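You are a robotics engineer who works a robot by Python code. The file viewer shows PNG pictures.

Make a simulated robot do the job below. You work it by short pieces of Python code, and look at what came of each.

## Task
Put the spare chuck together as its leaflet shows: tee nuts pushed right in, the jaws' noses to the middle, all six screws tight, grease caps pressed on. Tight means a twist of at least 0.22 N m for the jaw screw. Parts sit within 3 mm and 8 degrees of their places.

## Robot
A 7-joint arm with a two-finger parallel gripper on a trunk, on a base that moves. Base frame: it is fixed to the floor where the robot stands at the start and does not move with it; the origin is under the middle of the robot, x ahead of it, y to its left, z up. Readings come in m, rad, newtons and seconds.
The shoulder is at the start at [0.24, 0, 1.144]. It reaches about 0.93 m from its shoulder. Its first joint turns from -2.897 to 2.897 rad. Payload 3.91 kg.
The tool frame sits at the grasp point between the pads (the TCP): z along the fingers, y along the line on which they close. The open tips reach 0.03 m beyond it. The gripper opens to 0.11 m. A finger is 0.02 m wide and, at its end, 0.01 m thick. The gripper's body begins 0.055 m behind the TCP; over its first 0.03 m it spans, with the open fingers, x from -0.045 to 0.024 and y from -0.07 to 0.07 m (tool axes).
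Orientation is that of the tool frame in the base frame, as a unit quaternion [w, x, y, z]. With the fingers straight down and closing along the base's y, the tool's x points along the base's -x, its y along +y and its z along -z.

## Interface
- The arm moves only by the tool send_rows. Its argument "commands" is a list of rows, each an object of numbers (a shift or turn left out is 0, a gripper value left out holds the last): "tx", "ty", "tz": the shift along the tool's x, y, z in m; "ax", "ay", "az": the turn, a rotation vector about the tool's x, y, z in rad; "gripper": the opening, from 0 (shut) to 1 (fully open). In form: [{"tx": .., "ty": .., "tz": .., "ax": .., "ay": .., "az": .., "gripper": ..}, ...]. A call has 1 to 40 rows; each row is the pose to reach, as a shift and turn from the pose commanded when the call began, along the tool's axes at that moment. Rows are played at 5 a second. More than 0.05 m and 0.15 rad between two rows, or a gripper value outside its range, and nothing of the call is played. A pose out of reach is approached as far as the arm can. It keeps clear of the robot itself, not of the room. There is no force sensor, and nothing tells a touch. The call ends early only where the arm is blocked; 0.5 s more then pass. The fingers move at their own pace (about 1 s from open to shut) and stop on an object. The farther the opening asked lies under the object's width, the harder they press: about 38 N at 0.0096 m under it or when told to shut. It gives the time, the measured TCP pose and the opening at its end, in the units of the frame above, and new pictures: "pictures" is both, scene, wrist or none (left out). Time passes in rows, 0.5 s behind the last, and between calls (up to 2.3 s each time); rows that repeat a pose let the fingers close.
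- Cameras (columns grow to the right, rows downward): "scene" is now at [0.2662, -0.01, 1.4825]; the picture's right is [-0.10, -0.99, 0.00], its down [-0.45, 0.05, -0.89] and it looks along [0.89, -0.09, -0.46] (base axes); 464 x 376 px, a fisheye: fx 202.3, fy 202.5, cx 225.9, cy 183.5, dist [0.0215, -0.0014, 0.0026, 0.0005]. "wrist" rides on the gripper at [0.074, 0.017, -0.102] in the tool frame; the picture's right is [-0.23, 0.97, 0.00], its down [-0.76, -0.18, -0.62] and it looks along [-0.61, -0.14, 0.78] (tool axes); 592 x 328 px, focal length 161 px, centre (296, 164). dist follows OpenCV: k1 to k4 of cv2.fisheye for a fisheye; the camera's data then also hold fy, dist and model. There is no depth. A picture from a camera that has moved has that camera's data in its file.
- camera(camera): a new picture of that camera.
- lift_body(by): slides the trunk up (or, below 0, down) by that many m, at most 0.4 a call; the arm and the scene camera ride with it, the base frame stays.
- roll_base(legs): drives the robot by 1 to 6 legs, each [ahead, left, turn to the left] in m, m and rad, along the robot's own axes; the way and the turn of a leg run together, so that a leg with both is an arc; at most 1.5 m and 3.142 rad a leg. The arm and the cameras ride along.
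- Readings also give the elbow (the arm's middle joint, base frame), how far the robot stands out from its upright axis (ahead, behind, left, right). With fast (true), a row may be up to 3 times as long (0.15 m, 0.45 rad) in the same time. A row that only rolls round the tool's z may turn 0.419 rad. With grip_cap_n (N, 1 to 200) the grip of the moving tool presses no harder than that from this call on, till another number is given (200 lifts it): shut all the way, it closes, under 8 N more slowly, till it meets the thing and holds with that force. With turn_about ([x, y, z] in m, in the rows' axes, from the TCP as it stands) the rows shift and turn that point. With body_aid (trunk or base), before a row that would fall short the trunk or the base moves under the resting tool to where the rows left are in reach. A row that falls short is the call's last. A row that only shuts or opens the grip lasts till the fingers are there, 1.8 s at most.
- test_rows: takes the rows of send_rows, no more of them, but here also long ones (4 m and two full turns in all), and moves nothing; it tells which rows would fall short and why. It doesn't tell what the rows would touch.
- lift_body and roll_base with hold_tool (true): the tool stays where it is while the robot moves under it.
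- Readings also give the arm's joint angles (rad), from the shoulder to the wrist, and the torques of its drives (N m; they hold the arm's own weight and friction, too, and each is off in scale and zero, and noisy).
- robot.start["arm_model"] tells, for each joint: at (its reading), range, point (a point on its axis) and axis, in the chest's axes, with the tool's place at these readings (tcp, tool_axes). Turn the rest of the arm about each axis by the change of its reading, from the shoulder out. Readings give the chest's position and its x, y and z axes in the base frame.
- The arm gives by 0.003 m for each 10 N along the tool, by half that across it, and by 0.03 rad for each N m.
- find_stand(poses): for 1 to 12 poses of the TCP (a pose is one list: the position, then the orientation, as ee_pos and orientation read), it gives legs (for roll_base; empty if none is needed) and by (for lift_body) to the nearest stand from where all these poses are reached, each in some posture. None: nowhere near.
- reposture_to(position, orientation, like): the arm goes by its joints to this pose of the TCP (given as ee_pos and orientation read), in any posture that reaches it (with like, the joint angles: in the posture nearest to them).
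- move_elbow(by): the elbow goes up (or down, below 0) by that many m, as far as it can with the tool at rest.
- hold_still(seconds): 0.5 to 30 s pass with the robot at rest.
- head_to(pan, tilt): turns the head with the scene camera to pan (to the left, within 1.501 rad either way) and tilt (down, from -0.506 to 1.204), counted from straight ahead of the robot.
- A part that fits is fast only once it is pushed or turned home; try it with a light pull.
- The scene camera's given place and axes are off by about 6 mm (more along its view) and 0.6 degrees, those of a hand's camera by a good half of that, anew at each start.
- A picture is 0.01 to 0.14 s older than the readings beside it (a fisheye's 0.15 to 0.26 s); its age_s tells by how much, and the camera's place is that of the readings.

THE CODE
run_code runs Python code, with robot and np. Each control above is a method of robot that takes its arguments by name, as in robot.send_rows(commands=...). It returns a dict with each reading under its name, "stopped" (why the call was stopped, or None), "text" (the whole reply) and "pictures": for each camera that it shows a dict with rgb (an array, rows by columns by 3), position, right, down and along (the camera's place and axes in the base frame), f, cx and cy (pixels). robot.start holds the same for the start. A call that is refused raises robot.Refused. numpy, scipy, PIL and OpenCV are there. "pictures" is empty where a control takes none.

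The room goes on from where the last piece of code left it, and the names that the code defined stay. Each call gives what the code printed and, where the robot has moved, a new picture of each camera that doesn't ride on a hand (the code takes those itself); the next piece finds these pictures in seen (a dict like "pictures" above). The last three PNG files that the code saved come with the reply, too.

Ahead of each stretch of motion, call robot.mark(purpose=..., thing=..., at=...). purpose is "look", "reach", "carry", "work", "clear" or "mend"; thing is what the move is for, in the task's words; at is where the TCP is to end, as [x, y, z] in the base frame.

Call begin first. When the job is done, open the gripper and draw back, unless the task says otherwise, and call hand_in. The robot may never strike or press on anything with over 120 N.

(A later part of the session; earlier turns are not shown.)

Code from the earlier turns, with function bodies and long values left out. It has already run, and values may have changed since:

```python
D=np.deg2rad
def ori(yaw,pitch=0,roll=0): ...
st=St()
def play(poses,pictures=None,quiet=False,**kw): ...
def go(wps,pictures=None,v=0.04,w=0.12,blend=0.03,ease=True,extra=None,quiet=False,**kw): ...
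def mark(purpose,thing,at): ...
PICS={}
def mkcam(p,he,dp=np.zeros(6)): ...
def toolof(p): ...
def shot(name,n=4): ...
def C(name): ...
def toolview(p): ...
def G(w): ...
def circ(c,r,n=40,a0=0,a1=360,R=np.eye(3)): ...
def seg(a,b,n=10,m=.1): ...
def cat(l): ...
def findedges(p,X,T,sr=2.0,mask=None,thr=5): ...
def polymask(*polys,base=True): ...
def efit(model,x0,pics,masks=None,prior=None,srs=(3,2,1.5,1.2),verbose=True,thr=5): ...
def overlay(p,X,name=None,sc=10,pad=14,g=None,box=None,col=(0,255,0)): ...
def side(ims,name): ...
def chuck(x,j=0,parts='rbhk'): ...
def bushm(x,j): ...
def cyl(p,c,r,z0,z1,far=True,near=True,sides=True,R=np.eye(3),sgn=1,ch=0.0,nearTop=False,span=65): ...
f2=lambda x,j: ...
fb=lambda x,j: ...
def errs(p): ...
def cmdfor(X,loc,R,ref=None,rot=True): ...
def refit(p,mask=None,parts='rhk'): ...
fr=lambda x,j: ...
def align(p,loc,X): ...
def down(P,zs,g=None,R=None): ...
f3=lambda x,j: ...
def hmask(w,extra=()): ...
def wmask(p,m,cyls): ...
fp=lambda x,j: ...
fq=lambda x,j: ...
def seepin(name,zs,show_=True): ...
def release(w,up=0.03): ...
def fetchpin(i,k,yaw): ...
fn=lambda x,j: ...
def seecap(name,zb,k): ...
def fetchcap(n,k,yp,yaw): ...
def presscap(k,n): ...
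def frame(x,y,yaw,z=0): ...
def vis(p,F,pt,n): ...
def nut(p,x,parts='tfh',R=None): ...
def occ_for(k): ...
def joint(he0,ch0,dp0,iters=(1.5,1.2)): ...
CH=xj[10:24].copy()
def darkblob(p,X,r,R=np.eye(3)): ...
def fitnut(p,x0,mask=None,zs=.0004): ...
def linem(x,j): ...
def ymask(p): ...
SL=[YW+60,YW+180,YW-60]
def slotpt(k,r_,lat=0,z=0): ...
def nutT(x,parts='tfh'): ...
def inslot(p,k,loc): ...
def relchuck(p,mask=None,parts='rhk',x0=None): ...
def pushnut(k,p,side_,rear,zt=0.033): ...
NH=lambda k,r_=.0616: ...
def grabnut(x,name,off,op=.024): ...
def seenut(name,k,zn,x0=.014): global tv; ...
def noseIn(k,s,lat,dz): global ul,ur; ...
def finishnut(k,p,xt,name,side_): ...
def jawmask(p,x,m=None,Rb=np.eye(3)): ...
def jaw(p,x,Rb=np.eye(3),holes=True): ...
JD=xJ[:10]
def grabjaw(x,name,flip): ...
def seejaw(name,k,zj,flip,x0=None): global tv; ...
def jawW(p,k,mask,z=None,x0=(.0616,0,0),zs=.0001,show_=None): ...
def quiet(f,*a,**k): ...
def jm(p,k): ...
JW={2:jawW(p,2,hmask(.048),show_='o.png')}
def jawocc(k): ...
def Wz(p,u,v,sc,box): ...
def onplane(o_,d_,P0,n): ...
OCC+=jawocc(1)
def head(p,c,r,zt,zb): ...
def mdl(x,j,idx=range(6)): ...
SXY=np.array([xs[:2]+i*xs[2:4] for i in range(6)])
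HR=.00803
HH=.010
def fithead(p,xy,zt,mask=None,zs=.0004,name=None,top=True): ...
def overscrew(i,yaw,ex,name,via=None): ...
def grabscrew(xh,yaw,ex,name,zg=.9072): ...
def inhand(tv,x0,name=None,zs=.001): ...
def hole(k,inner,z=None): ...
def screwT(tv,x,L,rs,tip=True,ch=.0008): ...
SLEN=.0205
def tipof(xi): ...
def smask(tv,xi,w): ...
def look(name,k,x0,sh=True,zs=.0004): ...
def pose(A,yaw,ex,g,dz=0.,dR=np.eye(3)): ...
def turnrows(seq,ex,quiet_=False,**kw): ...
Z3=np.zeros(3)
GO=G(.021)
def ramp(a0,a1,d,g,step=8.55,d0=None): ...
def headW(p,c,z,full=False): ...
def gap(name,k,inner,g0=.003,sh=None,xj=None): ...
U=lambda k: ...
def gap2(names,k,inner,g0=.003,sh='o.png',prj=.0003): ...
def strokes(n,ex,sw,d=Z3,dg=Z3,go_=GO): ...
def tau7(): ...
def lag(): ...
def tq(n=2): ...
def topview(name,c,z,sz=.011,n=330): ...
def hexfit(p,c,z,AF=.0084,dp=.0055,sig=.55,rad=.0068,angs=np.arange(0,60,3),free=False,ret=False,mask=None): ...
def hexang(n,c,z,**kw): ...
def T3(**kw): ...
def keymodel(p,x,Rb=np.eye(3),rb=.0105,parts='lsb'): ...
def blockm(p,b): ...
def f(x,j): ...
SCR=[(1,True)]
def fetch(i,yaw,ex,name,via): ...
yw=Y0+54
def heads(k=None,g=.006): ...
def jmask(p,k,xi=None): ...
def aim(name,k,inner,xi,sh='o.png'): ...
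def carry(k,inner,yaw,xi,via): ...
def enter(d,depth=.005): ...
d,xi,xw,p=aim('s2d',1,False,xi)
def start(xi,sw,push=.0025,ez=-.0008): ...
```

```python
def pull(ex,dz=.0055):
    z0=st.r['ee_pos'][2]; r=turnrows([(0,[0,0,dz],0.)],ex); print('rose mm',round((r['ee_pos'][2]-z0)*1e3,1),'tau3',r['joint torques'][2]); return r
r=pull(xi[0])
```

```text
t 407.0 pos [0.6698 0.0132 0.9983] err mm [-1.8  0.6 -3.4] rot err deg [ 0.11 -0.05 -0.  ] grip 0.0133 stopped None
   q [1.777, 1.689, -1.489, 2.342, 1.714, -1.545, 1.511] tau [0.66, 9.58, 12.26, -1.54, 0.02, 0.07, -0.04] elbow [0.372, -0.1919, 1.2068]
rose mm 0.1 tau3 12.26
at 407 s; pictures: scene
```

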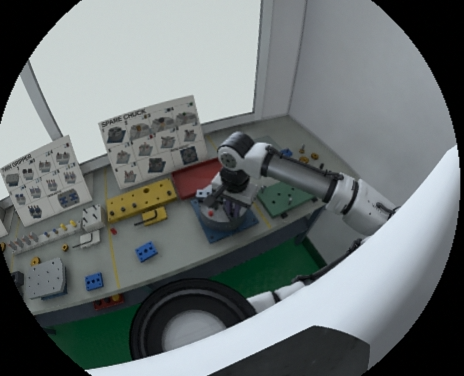

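```python
SCR.append((1,False))
def letgo(zt=1.025,w=.024):
    P=st.p.copy(); mark('clear','screw',np.r_[P[:2],zt])
    return play([(P,st.R,G(w))]+down(P,[P[2]+.008],G(w))+down(P,[zt],G(.04)))
letgo(); pa=shot('s2f')
mark('reach','screw',np.r_[SXY[0],.9075])
go([(np.array([.705,.035,1.03]),ori(45,0),G(.04))]); pb=shot('s2g')
def both(names,k,g0=(0,.004),sh='o.png',prj=.0003,zs=.0003,which=(True,False)):
    ps=[quiet(refit,C(n),jmask(C(n),k)&hmask(PICS[n]['gw']),'rk') for n in names]; n=len(ps); z0=CH[8]+JD[3]+HH
    ms=[];mh=[]
    for p in ps:
        m=hmask(p['gw']+.002); mj=jawmask(p,np.r_[slotpt(k,.0616)[:2],D(SL[k]),CH[8]],m); ms.append(wmask(p,mj,heads(k))); mh.append(mj)
    def f(x,j):
        sh_=x[10+3*(j%n):13+3*(j%n)]; p=ps[j%n]
        if j<n: X,T=jaw(p,np.r_[slotpt(k,x[0],x[1])[:2],D(SL[k])+x[2],CH[8]+x[3],JD],holes=False)
        else: X,T=cat([cyl(p,slotpt(k,x[a],x[a+1])[:2],HR-.0001,z0+x[a+2],z0+x[a+2]-HH,nearTop=True,span=50) for a,w in((4,True),(7,False)) if w in which])
        return X+sh_,T
    r0=JW[k][0]; x0=np.r_[JW[k][:3],0,r0-JD[5],0,g0[0],r0+JD[5],0,g0[1],np.zeros(3*n)]
    x=quiet(efit,f,x0,ps+ps,ms+mh,prior=[.003,.002,.02,zs]+[.003,.002,.005]*2+[prj]*(3*n),srs=(3,2.5,2,1.5,1.2))
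    print(names,'jaw r,lat,yaw,z',np.round(x[:4]*1e3,2),'\n inner r,lat,gap',np.round(x[4:7]*1e3,2),'outer',np.round(x[7:10]*1e3,2),'mid r %.2f'%((x[4]+x[7])*500),'shifts',np.round(x[10:]*1e3,1))
    if sh: side([overlay(ps[j],np.vstack([f(x,j)[0],f(x,j+n)[0]]),None,sc=9,pad=10) for j in range(n)],sh)
    return x
xb=both(['s2f','s2g'],1)
```

```text
t 408.6 pos [0.6713 0.0126 1.0248] err mm [-0.3 -0.  -0.2] rot err deg [ 0.06 -0.15 -0.  ] grip 0.0402 stopped None
   q [1.78, 1.726, -1.422, 2.327, 1.785, -1.569, 1.501] tau [0.05, 8.43, 8.96, -1.76, 0.07, 0.04, -0.03] elbow [0.3707, -0.1892, 1.2212]
s2f tcp(cam) [0.6717 0.0149 1.0235] minus cmd mm [ 0.2  2.2 -1.5] deg [ 0.07 -0.15  0.02]
t 411.9 pos [0.7047 0.0353 1.0292] err mm [-0.3  0.3 -0.8] rot err deg [ 0.32  0.13 -0.18] grip 0.0402 stopped None
   q [1.628, 1.592, -1.382, 2.258, 1.712, -1.698, -0.014] tau [-0.07, 9.07, 9.94, -0.78, 0.12, -0.1, -0.05] elbow [0.4256, -0.187, 1.1862]
s2g tcp(cam) [0.7042 0.0373 1.0285] minus cmd mm [-0.8  2.3 -1.5] deg [ 0.23 -0.   -0.03]
['s2f', 's2g'] jaw r,lat,yaw,z [63.02  0.01 -3.07  0.22] 
 inner r,lat,gap [51.73  0.17 -0.04] outer [76.66  0.19  4.61] mid r 64.19 shifts [-0.1 -0.  -0.3  0.1 -0.   0.5]
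at 412 s; pictures: scene, o.png
```

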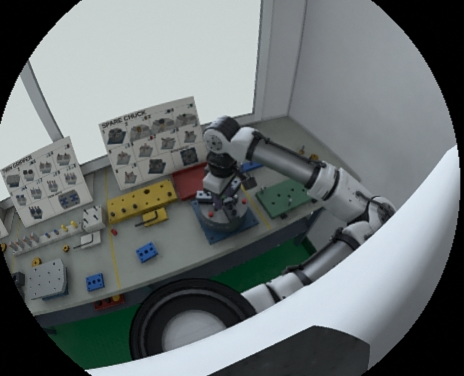

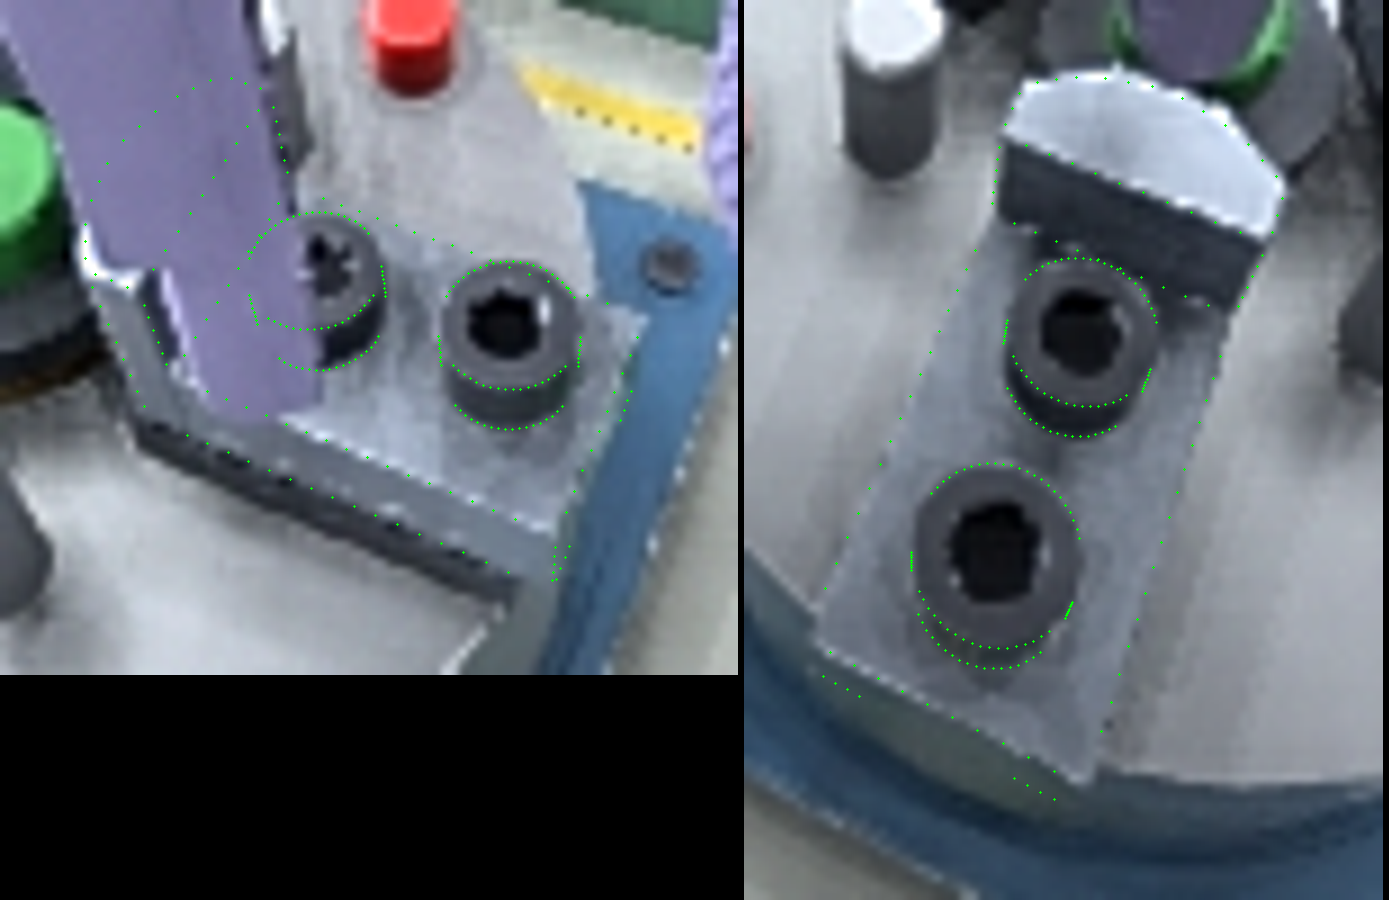

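```python
JW[1]=np.array([.0630,0,-.003,0])
def grabscrew(xh,yaw,ex,name,zg=.9072):
    R=ori(yaw,0)
    P,Rc=cmdfor(np.r_[xh[:2],zg],[ex,.0002,0],R,PICS[name]); P[2]=min(P[2],zg+.0008)
    r=play(down(P,[.918,.9105,P[2],P[2]+.00001],G(.026),Rc)+[(P+[0,0,.00001],Rc,0.0)])
    assert .012<r['grip_width']<.018
    return shot(name+'g')
xi=fetch(0,97,-.0065,'s3a',[(np.array([.79,.13,1.035]),ori(72,0),G(.028))])
```

```text
t 414.6 pos [0.8817 0.1923 0.932 ] err mm [-0.2  2.3  0. ] rot err deg [ 0.09 -0.08  0.13] grip 0.0282 stopped None
   q [0.955, 1.499, -1.59, 1.742, 1.494, -1.564, -0.778] tau [0.75, 12.1, 11.56, 0.67, 0.07, -0.07, -0.01] elbow [0.636, -0.0752, 1.1395]
s3a tcp(cam) [0.8798 0.1918 0.9317] minus cmd mm [-2.1  1.8 -0.3] deg [ 0.01 -0.09  0.11]
fit [878.86, 196.41, 887.52] 
  sd [0.06, 0.18, 0.32] n [58] rms 0.46
t 415.9 pos [0.8816 0.1904 0.9078] err mm [-0.4  2.2  0. ] rot err deg [ 0.17 -0.08  0.24] grip 0.0157 stopped None
   q [0.956, 1.464, -1.62, 1.73, 1.457, -1.539, -0.789] tau [0.41, 11.79, 11.12, 0.25, 0.04, 0.0, -0.03] elbow [0.6292, -0.0736, 1.1287]
s3ag tcp(cam) [0.8816 0.1908 0.9063] minus cmd mm [-0.4  2.6 -1.5] deg [-0.01 -0.07  0.23]
fit [-5.7, 0.13, 18.74, -2.48] 
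  sd [0.13, 0.08, 0.19, 3.76] n [61] rms 0.9
at 416 s; pictures: scene, o.png, o2.png
```

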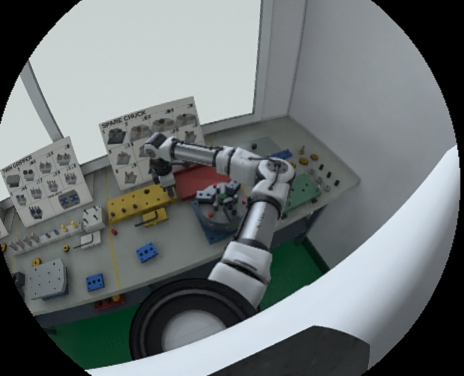

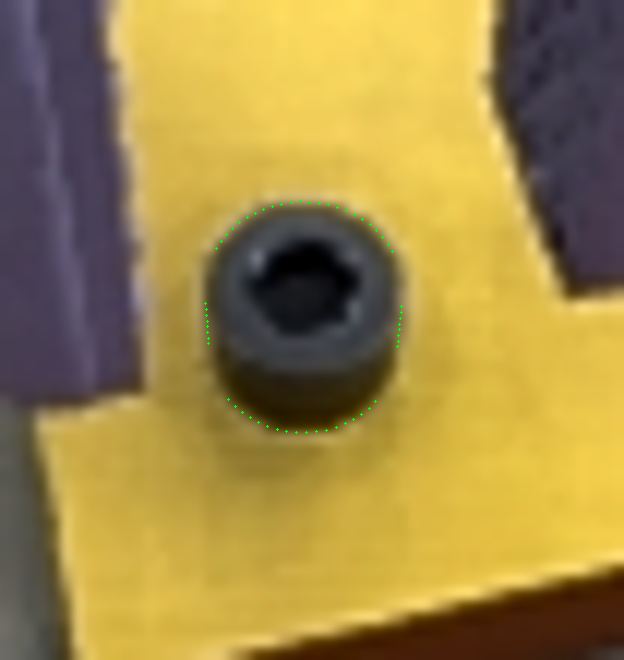

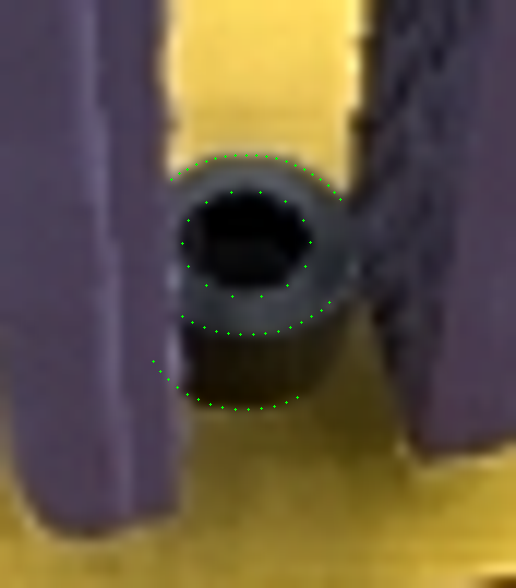

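```python
xi=xi+np.array([-.0005,0,.0008,0]); xi[3]=0
yw=SL[2]+180+19
carry(2,True,yw,xi,[(np.array([.85,.12,1.035]),ori(120,0),0.)])
d,xi,xw,p=aim('s3c',2,True,xi)
```

```text
t 418.9 pos [ 0.786  -0.0225  1.0164] err mm [-0.8  1.1  0.6] rot err deg [0.43 0.23 0.06] grip 0.0157 stopped None
   q [1.52, 1.604, -1.443, 1.93, 1.651, -1.677, -2.009] tau [0.57, 10.72, 11.16, -0.45, 0.0, 0.09, -0.02] elbow [0.4638, -0.1792, 1.1793]
s3c tcp(cam) [ 0.7848 -0.0231  1.015 ] minus cmd mm [-2.   0.5 -0.8] deg [0.31 0.14 0.  ]
fit [62.02, 0.67, -11.0, 0.05] 
  sd [0.06, 0.07, 4.86, 0.1] n [52] rms 0.9
head in tool [-6.4  0.1 19.5  1.5] true-cmd [-1.7  1.8 -0.5] hole-tip mm [ 2.32 -2.2  -4.02]
at 419 s; pictures: scene, o.png
```

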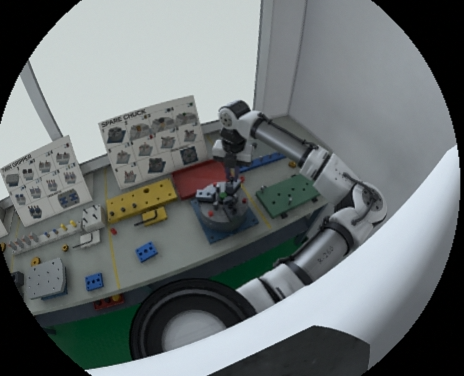

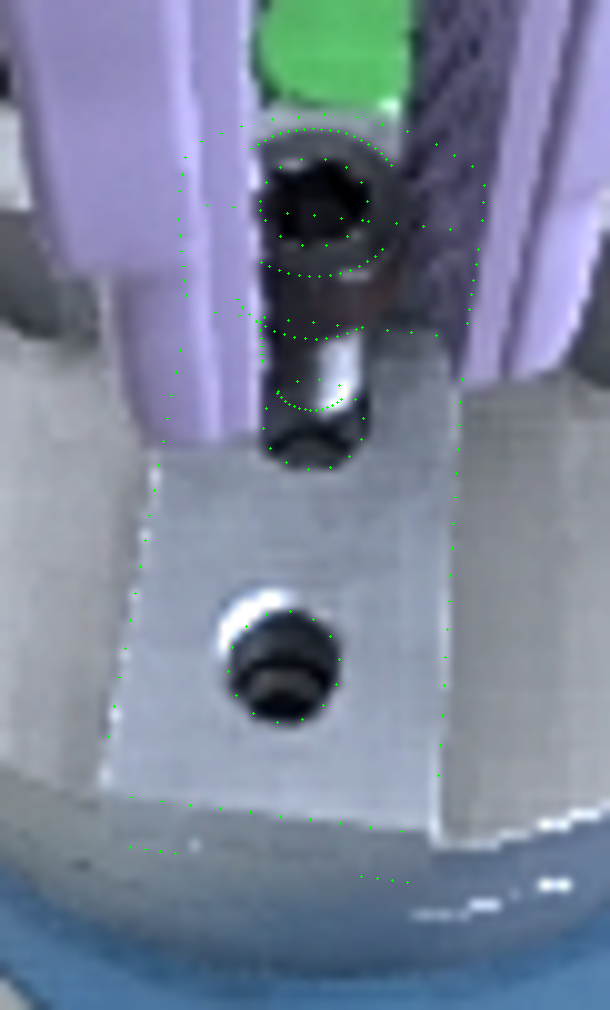

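```python
P=st.p+[d[0],d[1],-.002]; play([(P+[0,0,.0015],st.R,0.),(P,st.R,0.)])
d,xi,xw,p=aim('s3d',2,True,xi)
```

```text
t 419.6 pos [ 0.7887 -0.0259  1.0131] err mm [-0.4 -0.1 -0.7] rot err deg [0.43 0.23 0.06] grip 0.0157 stopped None
   q [1.517, 1.599, -1.447, 1.922, 1.646, -1.676, -2.016] tau [0.11, 10.76, 11.03, -0.4, -0.03, 0.14, 0.0] elbow [0.4614, -0.1811, 1.1791]
s3d tcp(cam) [ 0.7879 -0.0241  1.0134] minus cmd mm [-1.2  1.7 -0.3] deg [0.23 0.13 0.09]
fit [61.92, 0.72, 0.7, 0.06] 
  sd [0.07, 0.1, 6.18, 0.1] n [46] rms 1.0
head in tool [-6.4  0.1 19.5  3.7] true-cmd [-1.8  2.1 -0.5] hole-tip mm [-0.15 -0.07 -2.05]
at 420 s; pictures: scene, o.png
```

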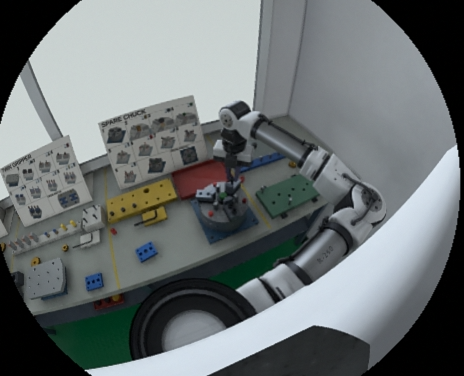

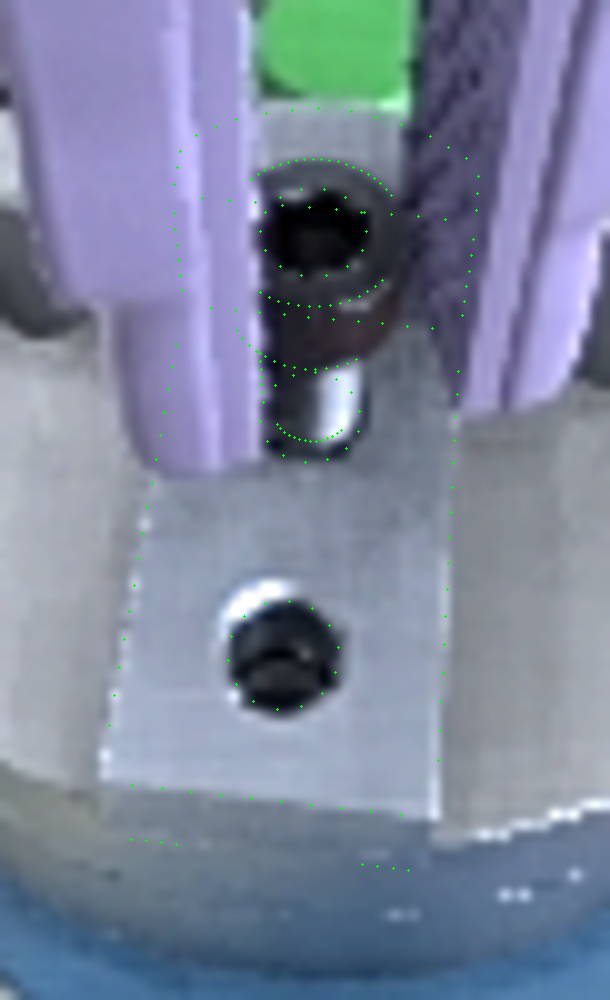

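```python
P=st.p+[d[0],d[1],0]; z=st.p[2]+d[2]
r=play(down(P,[z,z-.005],0.))
assert r['ee_pos'][2]-st.p[2]<.0018
r=start(xi,39)
back=np.array([0,0,.0028])
r=turnrows([(0,[0,0,.001],0.),(0,[0,0,.001],GO)]+ramp(0,-39,back,GO)+[(-39,back,0.),(-39,Z3,0.)]+ramp(-39,0,Z3,0.),xi[0])
p,x,xw=look('s3e',2,xi,zs=.00005)
r=pull(xi[0])
```

```text
t 420.3 pos [ 0.7893 -0.0261  1.0061] err mm [ 0.4 -0.2 -0.6] rot err deg [0.43 0.23 0.06] grip 0.0157 stopped None
   q [1.517, 1.588, -1.457, 1.923, 1.634, -1.669, -2.016] tau [0.92, 10.95, 11.23, -0.3, 0.01, 0.17, -0.06] elbow [0.4646, -0.1792, 1.1759]
t 422.3 pos [ 0.7861 -0.0284  0.9949] err mm [0.6 0.  1.4] rot err deg [ 0.02 -0.16  0.23] grip 0.0157 stopped None
   q [1.532, 1.552, -1.477, 1.941, 1.588, -1.662, -1.339] tau [-1.11, 9.75, 9.45, 0.07, 0.2, 0.76, -0.04] elbow [0.4554, -0.183, 1.162]
t 426.9 pos [ 0.7844 -0.0278  0.9981] err mm [-1.1  0.6  4.6] rot err deg [ 0.02 -0.16  0.07] grip 0.013 stopped None
   q [1.527, 1.504, -1.438, 1.941, 1.557, -1.716, -1.339] tau [-0.65, 9.5, 8.11, 0.05, 0.14, 0.4, 0.0] elbow [0.4616, -0.1794, 1.148]
s3e tcp(cam) [ 0.784  -0.0278  0.9975] minus cmd mm [-1.6  0.6  3.9] deg [ 0.07 -0.26  0.09]
 tcp true [ 0.7835 -0.0263  0.9968] -cmd [-2.   2.1  3.3] head in tool [-5.1  0.2 19.5  2.6] 
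 head in slot [50.59 -0.   45.78] gap under head 6.0 jaw [ 62.2  -0.2 -15.5   0. ]
t 427.3 pos [ 0.7849 -0.0277  0.9985] err mm [-0.6  0.7 -0.5] rot err deg [0.14 0.18 0.16] grip 0.013 stopped None
   q [1.524, 1.506, -1.436, 1.939, 1.562, -1.723, -1.337] tau [-1.43, 11.34, 13.18, -0.25, 0.03, 1.16, -0.01] elbow [0.4613, -0.1791, 1.1505]
rose mm 0.4 tau3 13.18
at 427 s; pictures: scene, o.png
```

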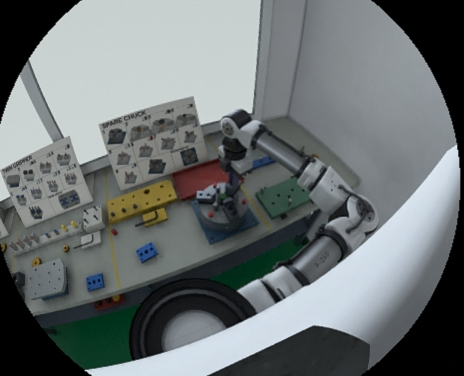

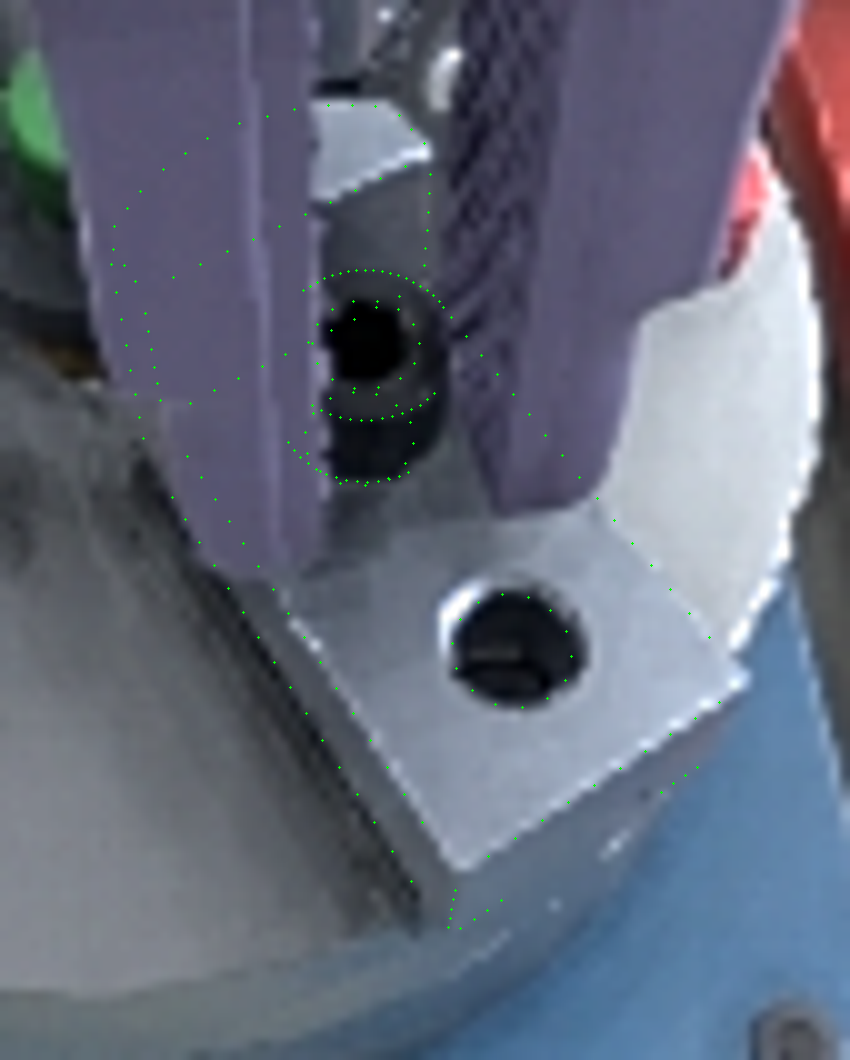

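```python
SCR.append((2,True)); JW[2]=np.array([.0621,.0002,-.005,0])
def leave(via,i,yaw,ex,name):
    P=st.p.copy(); mark('clear','screw',np.r_[P[:2],1.03])
    play([(P,st.R,G(.023))]+down(P,[P[2]+.007,P[2]+.022],G(.023)))
    return fetch(i,yaw,ex,name,[(np.r_[P[:2],1.035],st.R,G(.028))]+via)
def fetch(i,yaw,ex,name,via):
    xh=overscrew(i,yaw,ex,name,via)
    p=grabscrew(xh,yaw,ex,name,zg=.9072); tv=toolview(p); z=(p['tcp'][2]+st.r['ee_pos'][2])/2-.8874
    xi=efit(lambda x,j:screwT(tv,x,SLEN,.005,False),[ex,.0002,z,0],[tv],None,prior=[.002,.0004,.0001,.002],srs=(2.5,2,1.5,1.2))
    overlay(tv,screwT(tv,xi,SLEN,.005,False)[0],'o2.png',sc=12,pad=14)
    return xi
xi=leave([(np.array([.83,.2,1.02]),ori(105,0),G(.028))],3,110,-.0065,'s4a')
```

```text
t 429.3 pos [ 0.7853 -0.0267  1.0179] err mm [-0.2  1.7 -3.1] rot err deg [0.14 0.18 0.16] grip 0.0232 stopped None
   q [1.515, 1.529, -1.395, 1.929, 1.597, -1.754, -1.333] tau [0.55, 10.91, 10.72, -0.1, -0.03, 0.08, -0.06] elbow [0.4631, -0.1778, 1.1604]
t 432.6 pos [0.8655 0.3339 0.9306] err mm [ 0.9  0.7 -1.4] rot err deg [0.07 0.09 0.04] grip 0.0281 stopped None
   q [0.66, 1.518, -1.606, 1.7, 1.515, -1.543, -0.752] tau [0.94, 12.38, 11.55, 0.26, 0.13, -0.11, -0.06] elbow [0.6928, 0.015, 1.1483]
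s4a tcp(cam) [0.8645 0.3352 0.9307] minus cmd mm [-0.1  2.1 -1.3] deg [-0.03  0.08  0.17]
fit [861.71, 340.28, 887.34] 
  sd [0.06, 0.19, 0.33] n [58] rms 0.6
t 433.9 pos [0.8649 0.3326 0.9061] err mm [ 0.7  0.4 -1.9] rot err deg [-0.13  0.14 -0.04] grip 0.0151 stopped None
   q [0.661, 1.484, -1.635, 1.696, 1.477, -1.518, -0.745] tau [0.32, 12.23, 11.24, 0.08, 0.06, -0.04, -0.05] elbow [0.6921, 0.0166, 1.1337]
s4ag tcp(cam) [0.8631 0.3336 0.907 ] minus cmd mm [-1.1  1.5 -1. ] deg [-0.05  0.06 -0.21]
fit [-6.03, -0.1, 19.11, -0.43] 
  sd [0.08, 0.08, 0.1, 1.97] n [60] rms 0.96
at 434 s; pictures: scene, o.png, o2.png
```

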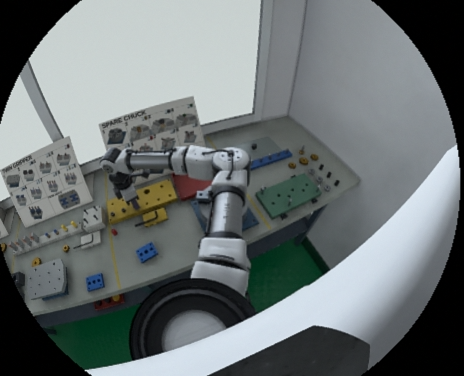

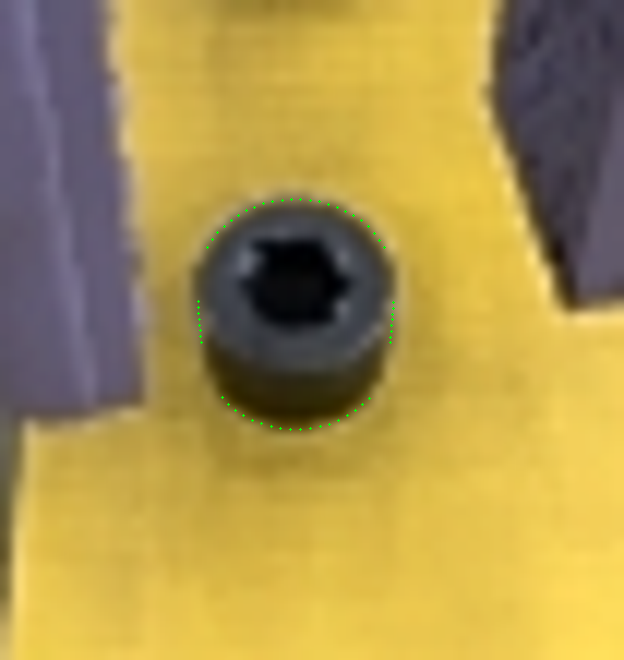

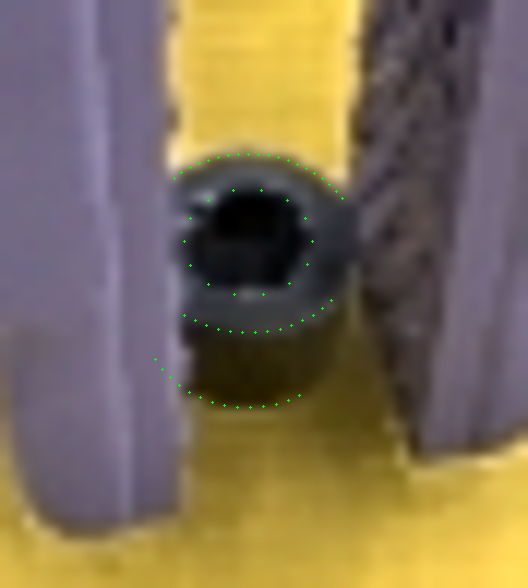

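```python
def carry(k,inner,yaw,xi,via,off=(0,0,0)):
    H=hole(k,inner); R=ori(yaw,0); P=H+[0,0,.0045]-R@tipof(xi)-np.array(off)
    mark('carry','screw',P-[0,0,.02])
    P0=st.p.copy(); R0=st.R
    go([(np.r_[P0[:2],.915],R0,0.,.008),(np.r_[P0[:2],.96],R0,0.,.025)]+via+[(P+[0,0,.04],R,0.),(P,R,0.,.025)],blend=.02)
yw=SL[2]+180+50
carry(2,False,yw,xi,[(np.array([.84,.22,1.03]),ori(130,0),0.)],(-.0015,.0017,-.0005))
d,xi,xw,p=aim('s4c',2,False,xi)
```

```text
t 437.5 pos [ 0.8039 -0.0411  1.0143] err mm [-0.1  1.3 -1.5] rot err deg [ 0.23 -0.01  0.03] grip 0.0151 stopped None
   q [1.497, 1.593, -1.454, 1.85, 1.628, -1.674, -2.609] tau [0.66, 11.01, 10.69, -0.87, -0.02, 0.17, -0.08] elbow [0.4727, -0.1785, 1.1802]
s4c tcp(cam) [ 0.8019 -0.0416  1.0155] minus cmd mm [-2.1  0.8 -0.4] deg [ 0.15  0.   -0.05]
fit [61.43, -0.46, 14.65, 0.0] 
  sd [0.13, 0.12, 7.45, 0.1] n [26] rms 0.85
head in tool [-5.9 -0.2 19.1 -2.2] true-cmd [-2.1  2.2  0.1] hole-tip mm [-0.23 -0.51 -5.09]
at 438 s; pictures: scene, o.png
```

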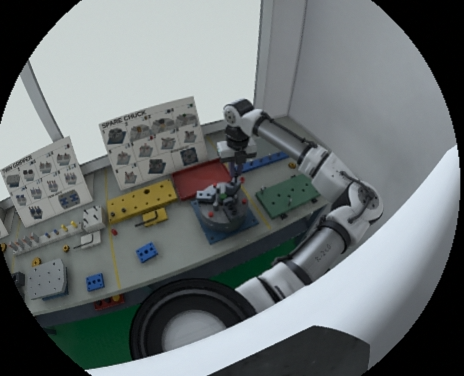

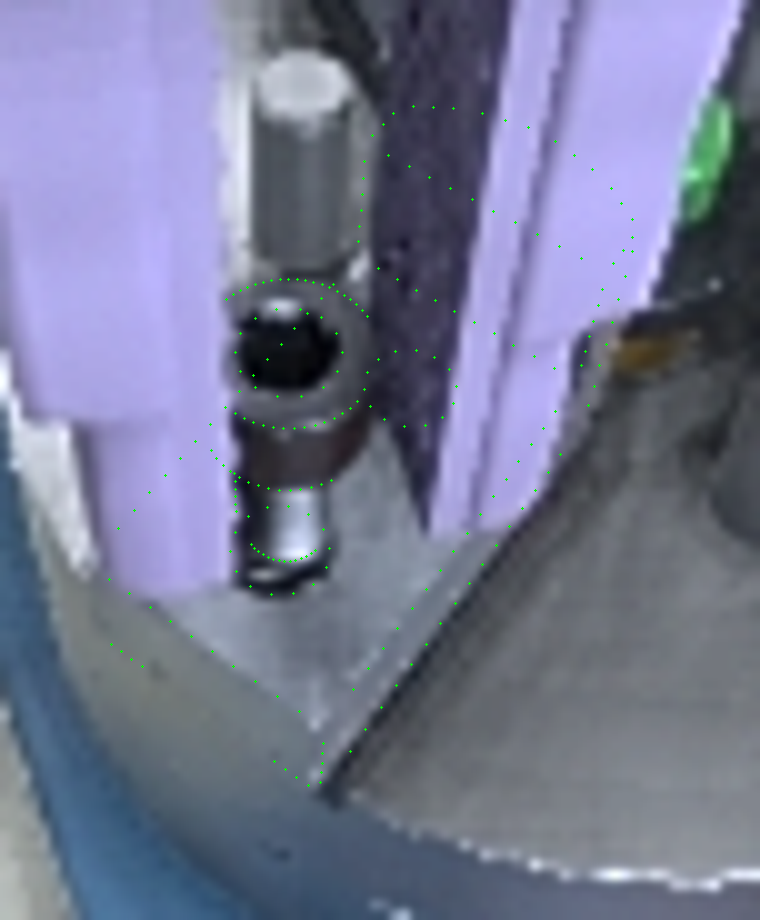

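```python
d[1]=-.0007
r=enter(d)
assert r['ee_pos'][2]-st.p[2]<.0015
r=start(xi,100,ez=-.0003)
p,x,xw=look('s4e',2,xi,zs=.00005)
r=pull(xi[0],.006)
```

```text
t 438.5 pos [ 0.8028 -0.0419  1.0056] err mm [-1.   1.2 -0.2] rot err deg [ 0.23 -0.01 -0.08] grip 0.0151 stopped None
   q [1.501, 1.578, -1.47, 1.854, 1.611, -1.663, -2.609] tau [0.66, 11.37, 11.32, -0.22, -0.02, 0.14, -0.02] elbow [0.4722, -0.178, 1.1743]
t 441.9 pos [ 0.7961 -0.0473  0.9935] err mm [-0.5  1.3  0.9] rot err deg [ 0.04 -0.41 -0.09] grip 0.015 stopped None
   q [1.522, 1.497, -1.438, 1.878, 1.538, -1.714, -0.873] tau [0.6, 9.35, 7.86, 0.3, 0.26, -0.29, -0.1] elbow [0.4607, -0.1808, 1.1484]
s4e tcp(cam) [ 0.7961 -0.0452  0.9926] minus cmd mm [-0.5  3.4  0. ] deg [-0.01 -0.35 -0.08]
 tcp true [ 0.7954 -0.0459  0.9928] -cmd [-1.1  2.7  0.3] head in tool [ -6.1   0.   19.1 -14.4] 
 head in slot [74.42  0.76 42.3 ] gap under head 2.52 jaw [62.2 -0.1 -0.4  0. ]
t 442.4 pos [ 0.7963 -0.0472  0.994 ] err mm [-0.3  1.4 -4.6] rot err deg [-0.11 -0.23 -0.25] grip 0.015 stopped None
   q [1.52, 1.499, -1.435, 1.878, 1.541, -1.719, -0.871] tau [0.1, 12.49, 14.38, -0.02, -0.03, 0.09, -0.03] elbow [0.4586, -0.1796, 1.1477]
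rose mm 0.5 tau3 14.38
at 442 s; pictures: scene, o.png
```

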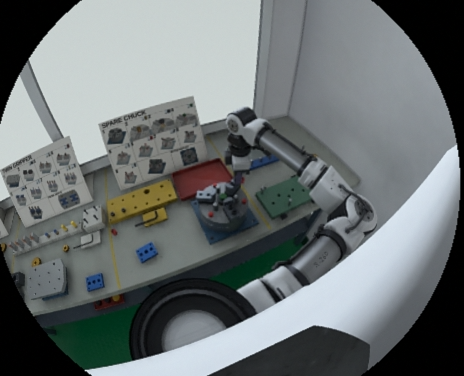

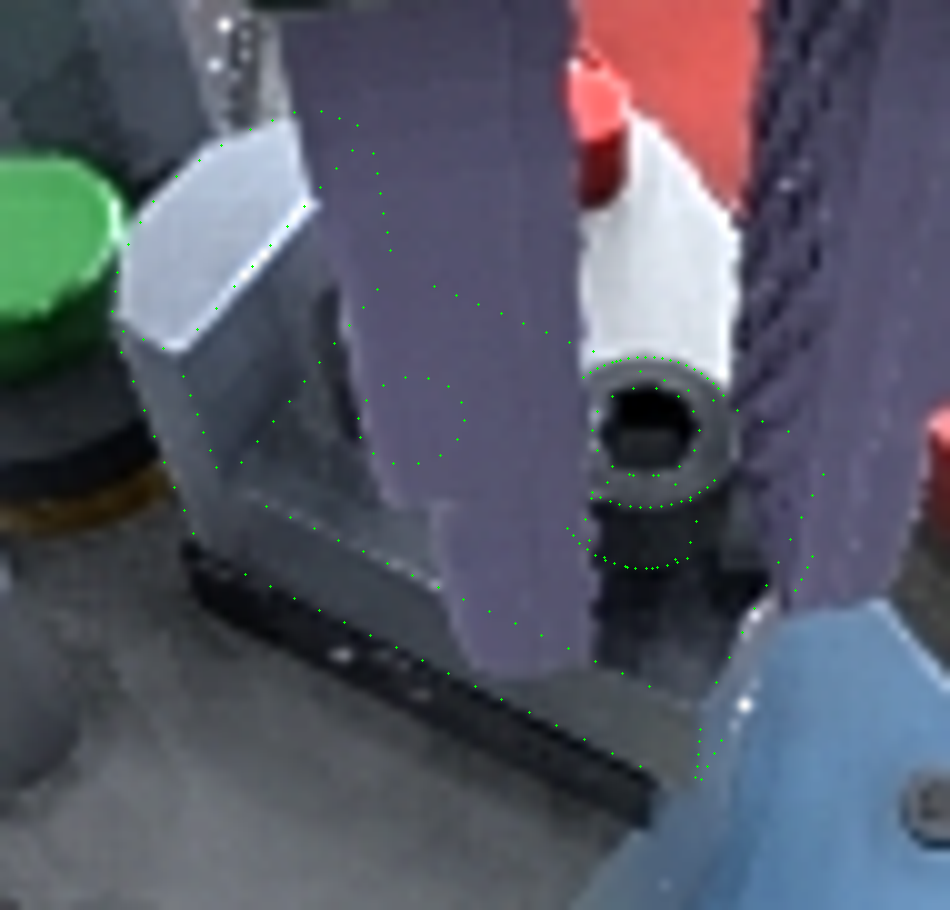

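```python
SCR.append((2,False))
xi=leave([(np.array([.81,.22,1.02]),ori(83,0),G(.028))],4,86,.0065,'s5a')
```

```text
t 443.9 pos [ 0.7963 -0.0472  1.0197] err mm [-0.3  1.4 -0.9] rot err deg [-0.25 -0.05 -0.09] grip 0.023 stopped None
   q [1.525, 1.607, -1.457, 1.871, 1.637, -1.667, -0.869] tau [0.72, 10.92, 11.27, -0.53, 0.07, -0.11, -0.02] elbow [0.4587, -0.1788, 1.188]
t 447.1 pos [0.8551 0.3948 0.9311] err mm [-1.5  1.5 -0.9] rot err deg [0.   0.   0.03] grip 0.0279 stopped None
   q [0.517, 1.592, -1.632, 1.646, 1.588, -1.508, -0.246] tau [0.79, 12.12, 11.08, -0.27, -0.01, 0.11, -0.02] elbow [0.7116, 0.0645, 1.1583]
s5a tcp(cam) [0.855  0.3954 0.9327] minus cmd mm [-1.6  2.   0.7] deg [-0.04  0.04  0.08]
fit [855.28, 387.86, 887.68] 
  sd [0.07, 0.14, 0.32] n [58] rms 0.41
t 449.0 pos [0.8572 0.3956 0.9051] err mm [-0.4  3.3 -1.4] rot err deg [-0.04  0.2   0.11] grip 0.0151 stopped None
   q [0.513, 1.552, -1.662, 1.634, 1.548, -1.484, -0.251] tau [0.53, 12.79, 11.38, -0.08, 0.13, -0.1, -0.04] elbow [0.7111, 0.0637, 1.1405]
s5ag tcp(cam) [0.8578 0.3948 0.9049] minus cmd mm [ 0.3  2.5 -1.6] deg [-0.23  0.19  0.14]
fit [7.28, -0.04, 17.53, -0.16] 
  sd [0.07, 0.07, 0.1, 1.97] n [58] rms 1.01
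at 449 s; pictures: scene, o.png, o2.png
```

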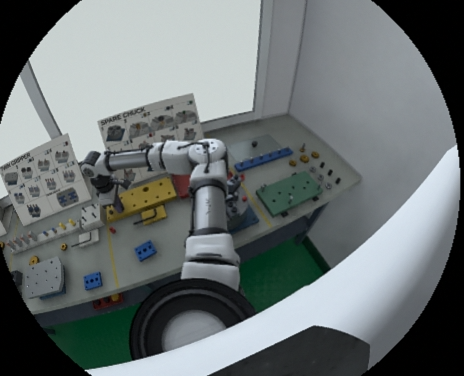

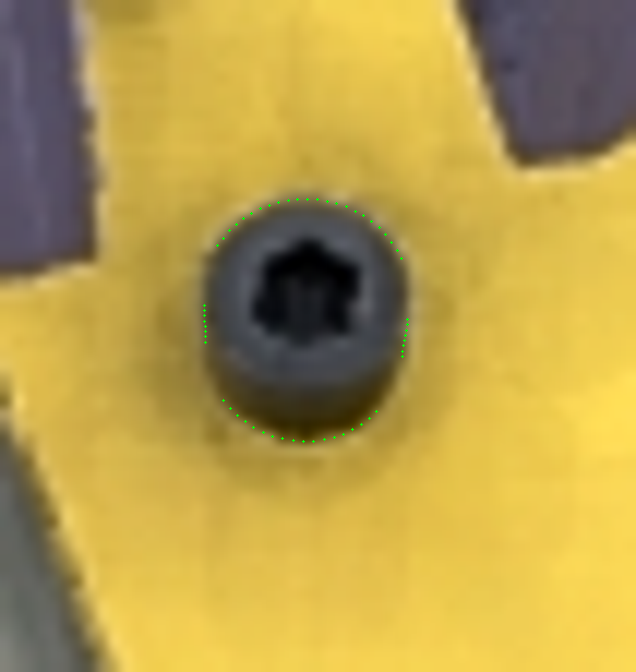

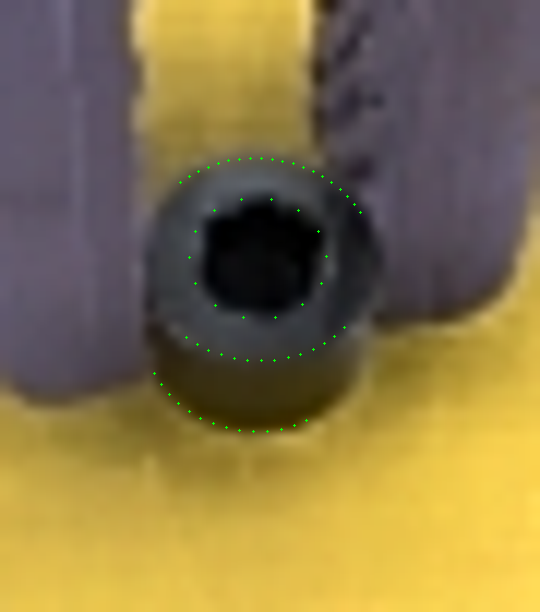

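```python
yw=SL[0]+21
carry(0,True,yw,xi,[(np.array([.83,.28,1.03]),ori(87,0),0.)],(-.0008,.0015,-.0008))
d,xi,xw,p=aim('s5c',0,True,xi)
```

```text
t 452.3 pos [0.7705 0.0717 1.0133] err mm [-0.4  1.8 -1.3] rot err deg [ 0.16 -0.   -0.12] grip 0.0151 stopped None
   q [1.41, 1.613, -1.421, 2.093, 1.681, -1.677, -0.721] tau [0.69, 10.43, 10.71, -0.73, -0.01, 0.1, 0.0] elbow [0.5013, -0.1667, 1.1794]
s5c tcp(cam) [0.7701 0.0723 1.014 ] minus cmd mm [-0.8  2.4 -0.5] deg [ 0.01 -0.11 -0.14]
fit [61.21, 0.46, 3.3, -0.0] 
  sd [0.1, 0.16, 6.96, 0.1] n [21] rms 0.85
head in tool [ 7.3 -0.1 17.5 -0.2] true-cmd [-1.2  1.7 -1.4] hole-tip mm [-0.14 -0.36 -3.92]
at 452 s; pictures: scene, o.png
```

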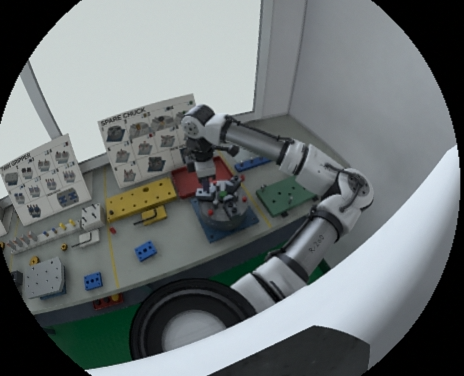

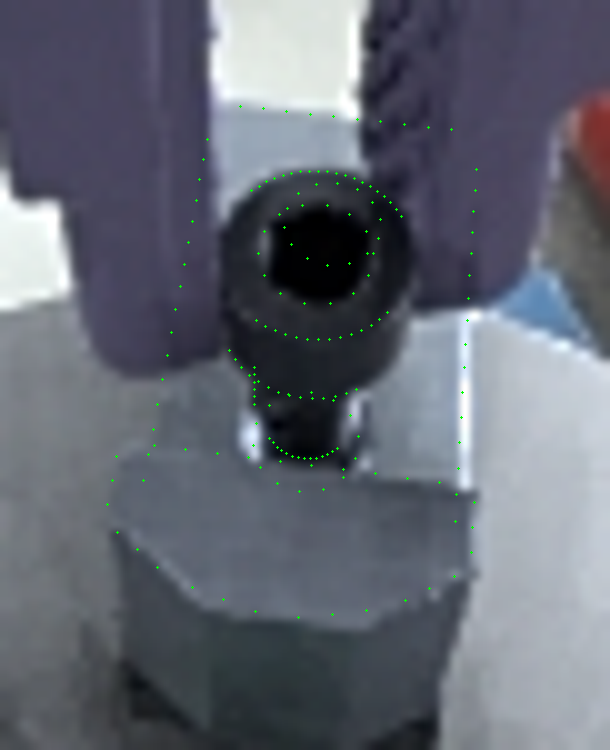

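```python
r=enter(d)
assert r['ee_pos'][2]-st.p[2]<.0015
r=start(xi,42,ez=-.0008)
back=np.array([0,0,.003])
r=turnrows([(0,[0,0,.002],0.),(0,[0,0,.002],GO)]+ramp(0,-42,back,GO)+[(-42,back,0.),(-42,Z3,0.)]+ramp(-42,0,Z3,0.),xi[0])
p,x,xw=look('s5e',0,xi,zs=.0005)
r=pull(xi[0],.0065)
```

```text
t 453.2 pos [0.7712 0.0701 1.0053] err mm [ 0.4  0.6 -0.3] rot err deg [ 0.    0.   -0.12] grip 0.0151 stopped None
   q [1.414, 1.632, -1.438, 2.093, 1.689, -1.653, -0.723] tau [0.72, 9.84, 10.31, -0.78, -0.03, 0.12, -0.02] elbow [0.5006, -0.1665, 1.1734]
t 455.3 pos [0.7753 0.0698 0.9922] err mm [-0.3  2.3  0.7] rot err deg [ 0.14 -0.32  0.18] grip 0.015 stopped None
   q [1.41, 1.637, -1.482, 2.082, 1.672, -1.609, -0.009] tau [1.38, 10.11, 8.8, -1.13, -0.05, -0.93, -0.03] elbow [0.5014, -0.1686, 1.1763]
t 459.5 pos [0.7743 0.0681 0.9942] err mm [-1.3  0.6  2.7] rot err deg [ 0.2  -0.17 -0.07] grip 0.0148 stopped None
   q [1.41, 1.632, -1.47, 2.08, 1.672, -1.623, -0.005] tau [0.02, 9.26, 7.06, -0.58, 0.0, -0.08, -0.04] elbow [0.5012, -0.1657, 1.1752]
s5e tcp(cam) [0.7754 0.0698 0.9944] minus cmd mm [-0.2  2.3  2.9] deg [ 0.06 -0.36  0.03]
 tcp true [0.7751 0.0694 0.9935] -cmd [-0.5  1.9  2. ] head in tool [ 6.7  0.3 17.8 -2.7] 
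 head in slot [49.89  0.04 44.26] gap under head 4.48 jaw [ 61.   -0.3 -17.8   0. ]
t 459.9 pos [0.7745 0.0681 0.9946] err mm [-1.1  0.6 -3.4] rot err deg [ 0.05 -0.11  0.08] grip 0.0148 stopped None
   q [1.41, 1.634, -1.466, 2.08, 1.677, -1.628, -0.003] tau [1.2, 11.22, 14.75, -1.32, 0.03, -0.17, -0.04] elbow [0.5012, -0.1657, 1.1752]
rose mm 0.4 tau3 14.75
at 460 s; pictures: scene, o.png
```

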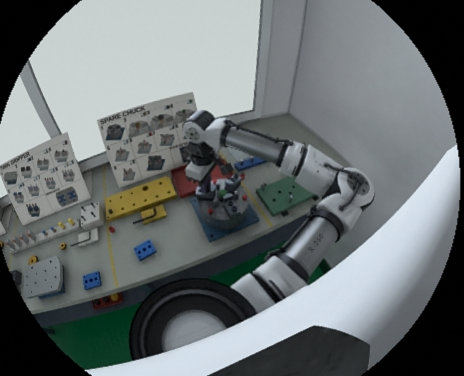

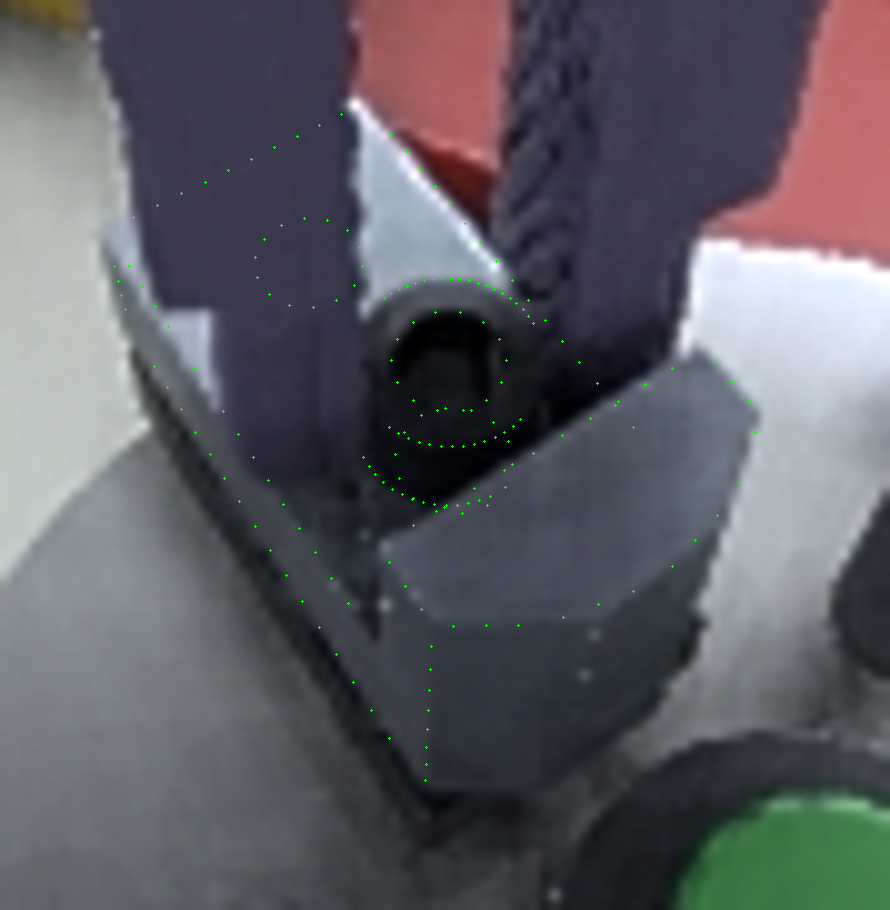

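```python
SCR.append((0,True)); JW[0]=np.array([.0612,0,-.005,0])
xi=leave([(np.array([.81,.28,1.025]),ori(80,0),G(.028))],5,100,.0060,'s6a')
```

```text
t 461.6 pos [0.7743 0.0685 1.0205] err mm [-1.3  1.   0.5] rot err deg [ 0.09 -0.21  0.08] grip 0.0224 stopped None
   q [1.41, 1.644, -1.431, 2.075, 1.703, -1.653, -0.005] tau [-0.13, 10.37, 10.7, -1.29, 0.13, -0.12, -0.01] elbow [0.5003, -0.1661, 1.1857]
t 464.5 pos [0.8472 0.4402 0.9316] err mm [-1.7 -0.2 -0.4] rot err deg [ 0.01 -0.16  0.14] grip 0.0276 stopped None
   q [0.407, 1.573, -1.613, 1.587, 1.569, -1.529, -0.438] tau [0.22, 12.61, 11.56, -0.42, 0.11, -0.11, -0.08] elbow [0.7195, 0.103, 1.1482]
s6a tcp(cam) [0.8477 0.4415 0.9314] minus cmd mm [-1.2  1.2 -0.6] deg [-0.02 -0.07  0.18]
fit [849.28, 434.81, 887.2] 
  sd [0.05, 0.15, 0.32] n [58] rms 0.62
t 465.8 pos [0.8482 0.4413 0.9087] err mm [-1.4  1.7  0.9] rot err deg [-0.19 -0.09 -0.25] grip 0.0154 stopped None
   q [0.405, 1.536, -1.635, 1.578, 1.534, -1.506, -0.435] tau [0.61, 12.96, 11.35, 0.01, 0.08, -0.05, -0.07] elbow [0.721, 0.1048, 1.1385]
s6ag tcp(cam) [0.8481 0.4402 0.9067] minus cmd mm [-1.6  0.6 -1.1] deg [-0.22 -0.1  -0.17]
fit [6.37, 0.08, 20.27, -0.19] 
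  sd [0.07, 0.07, 0.1, 1.97] n [61] rms 0.96
at 466 s; pictures: scene, o.png, o2.png
```

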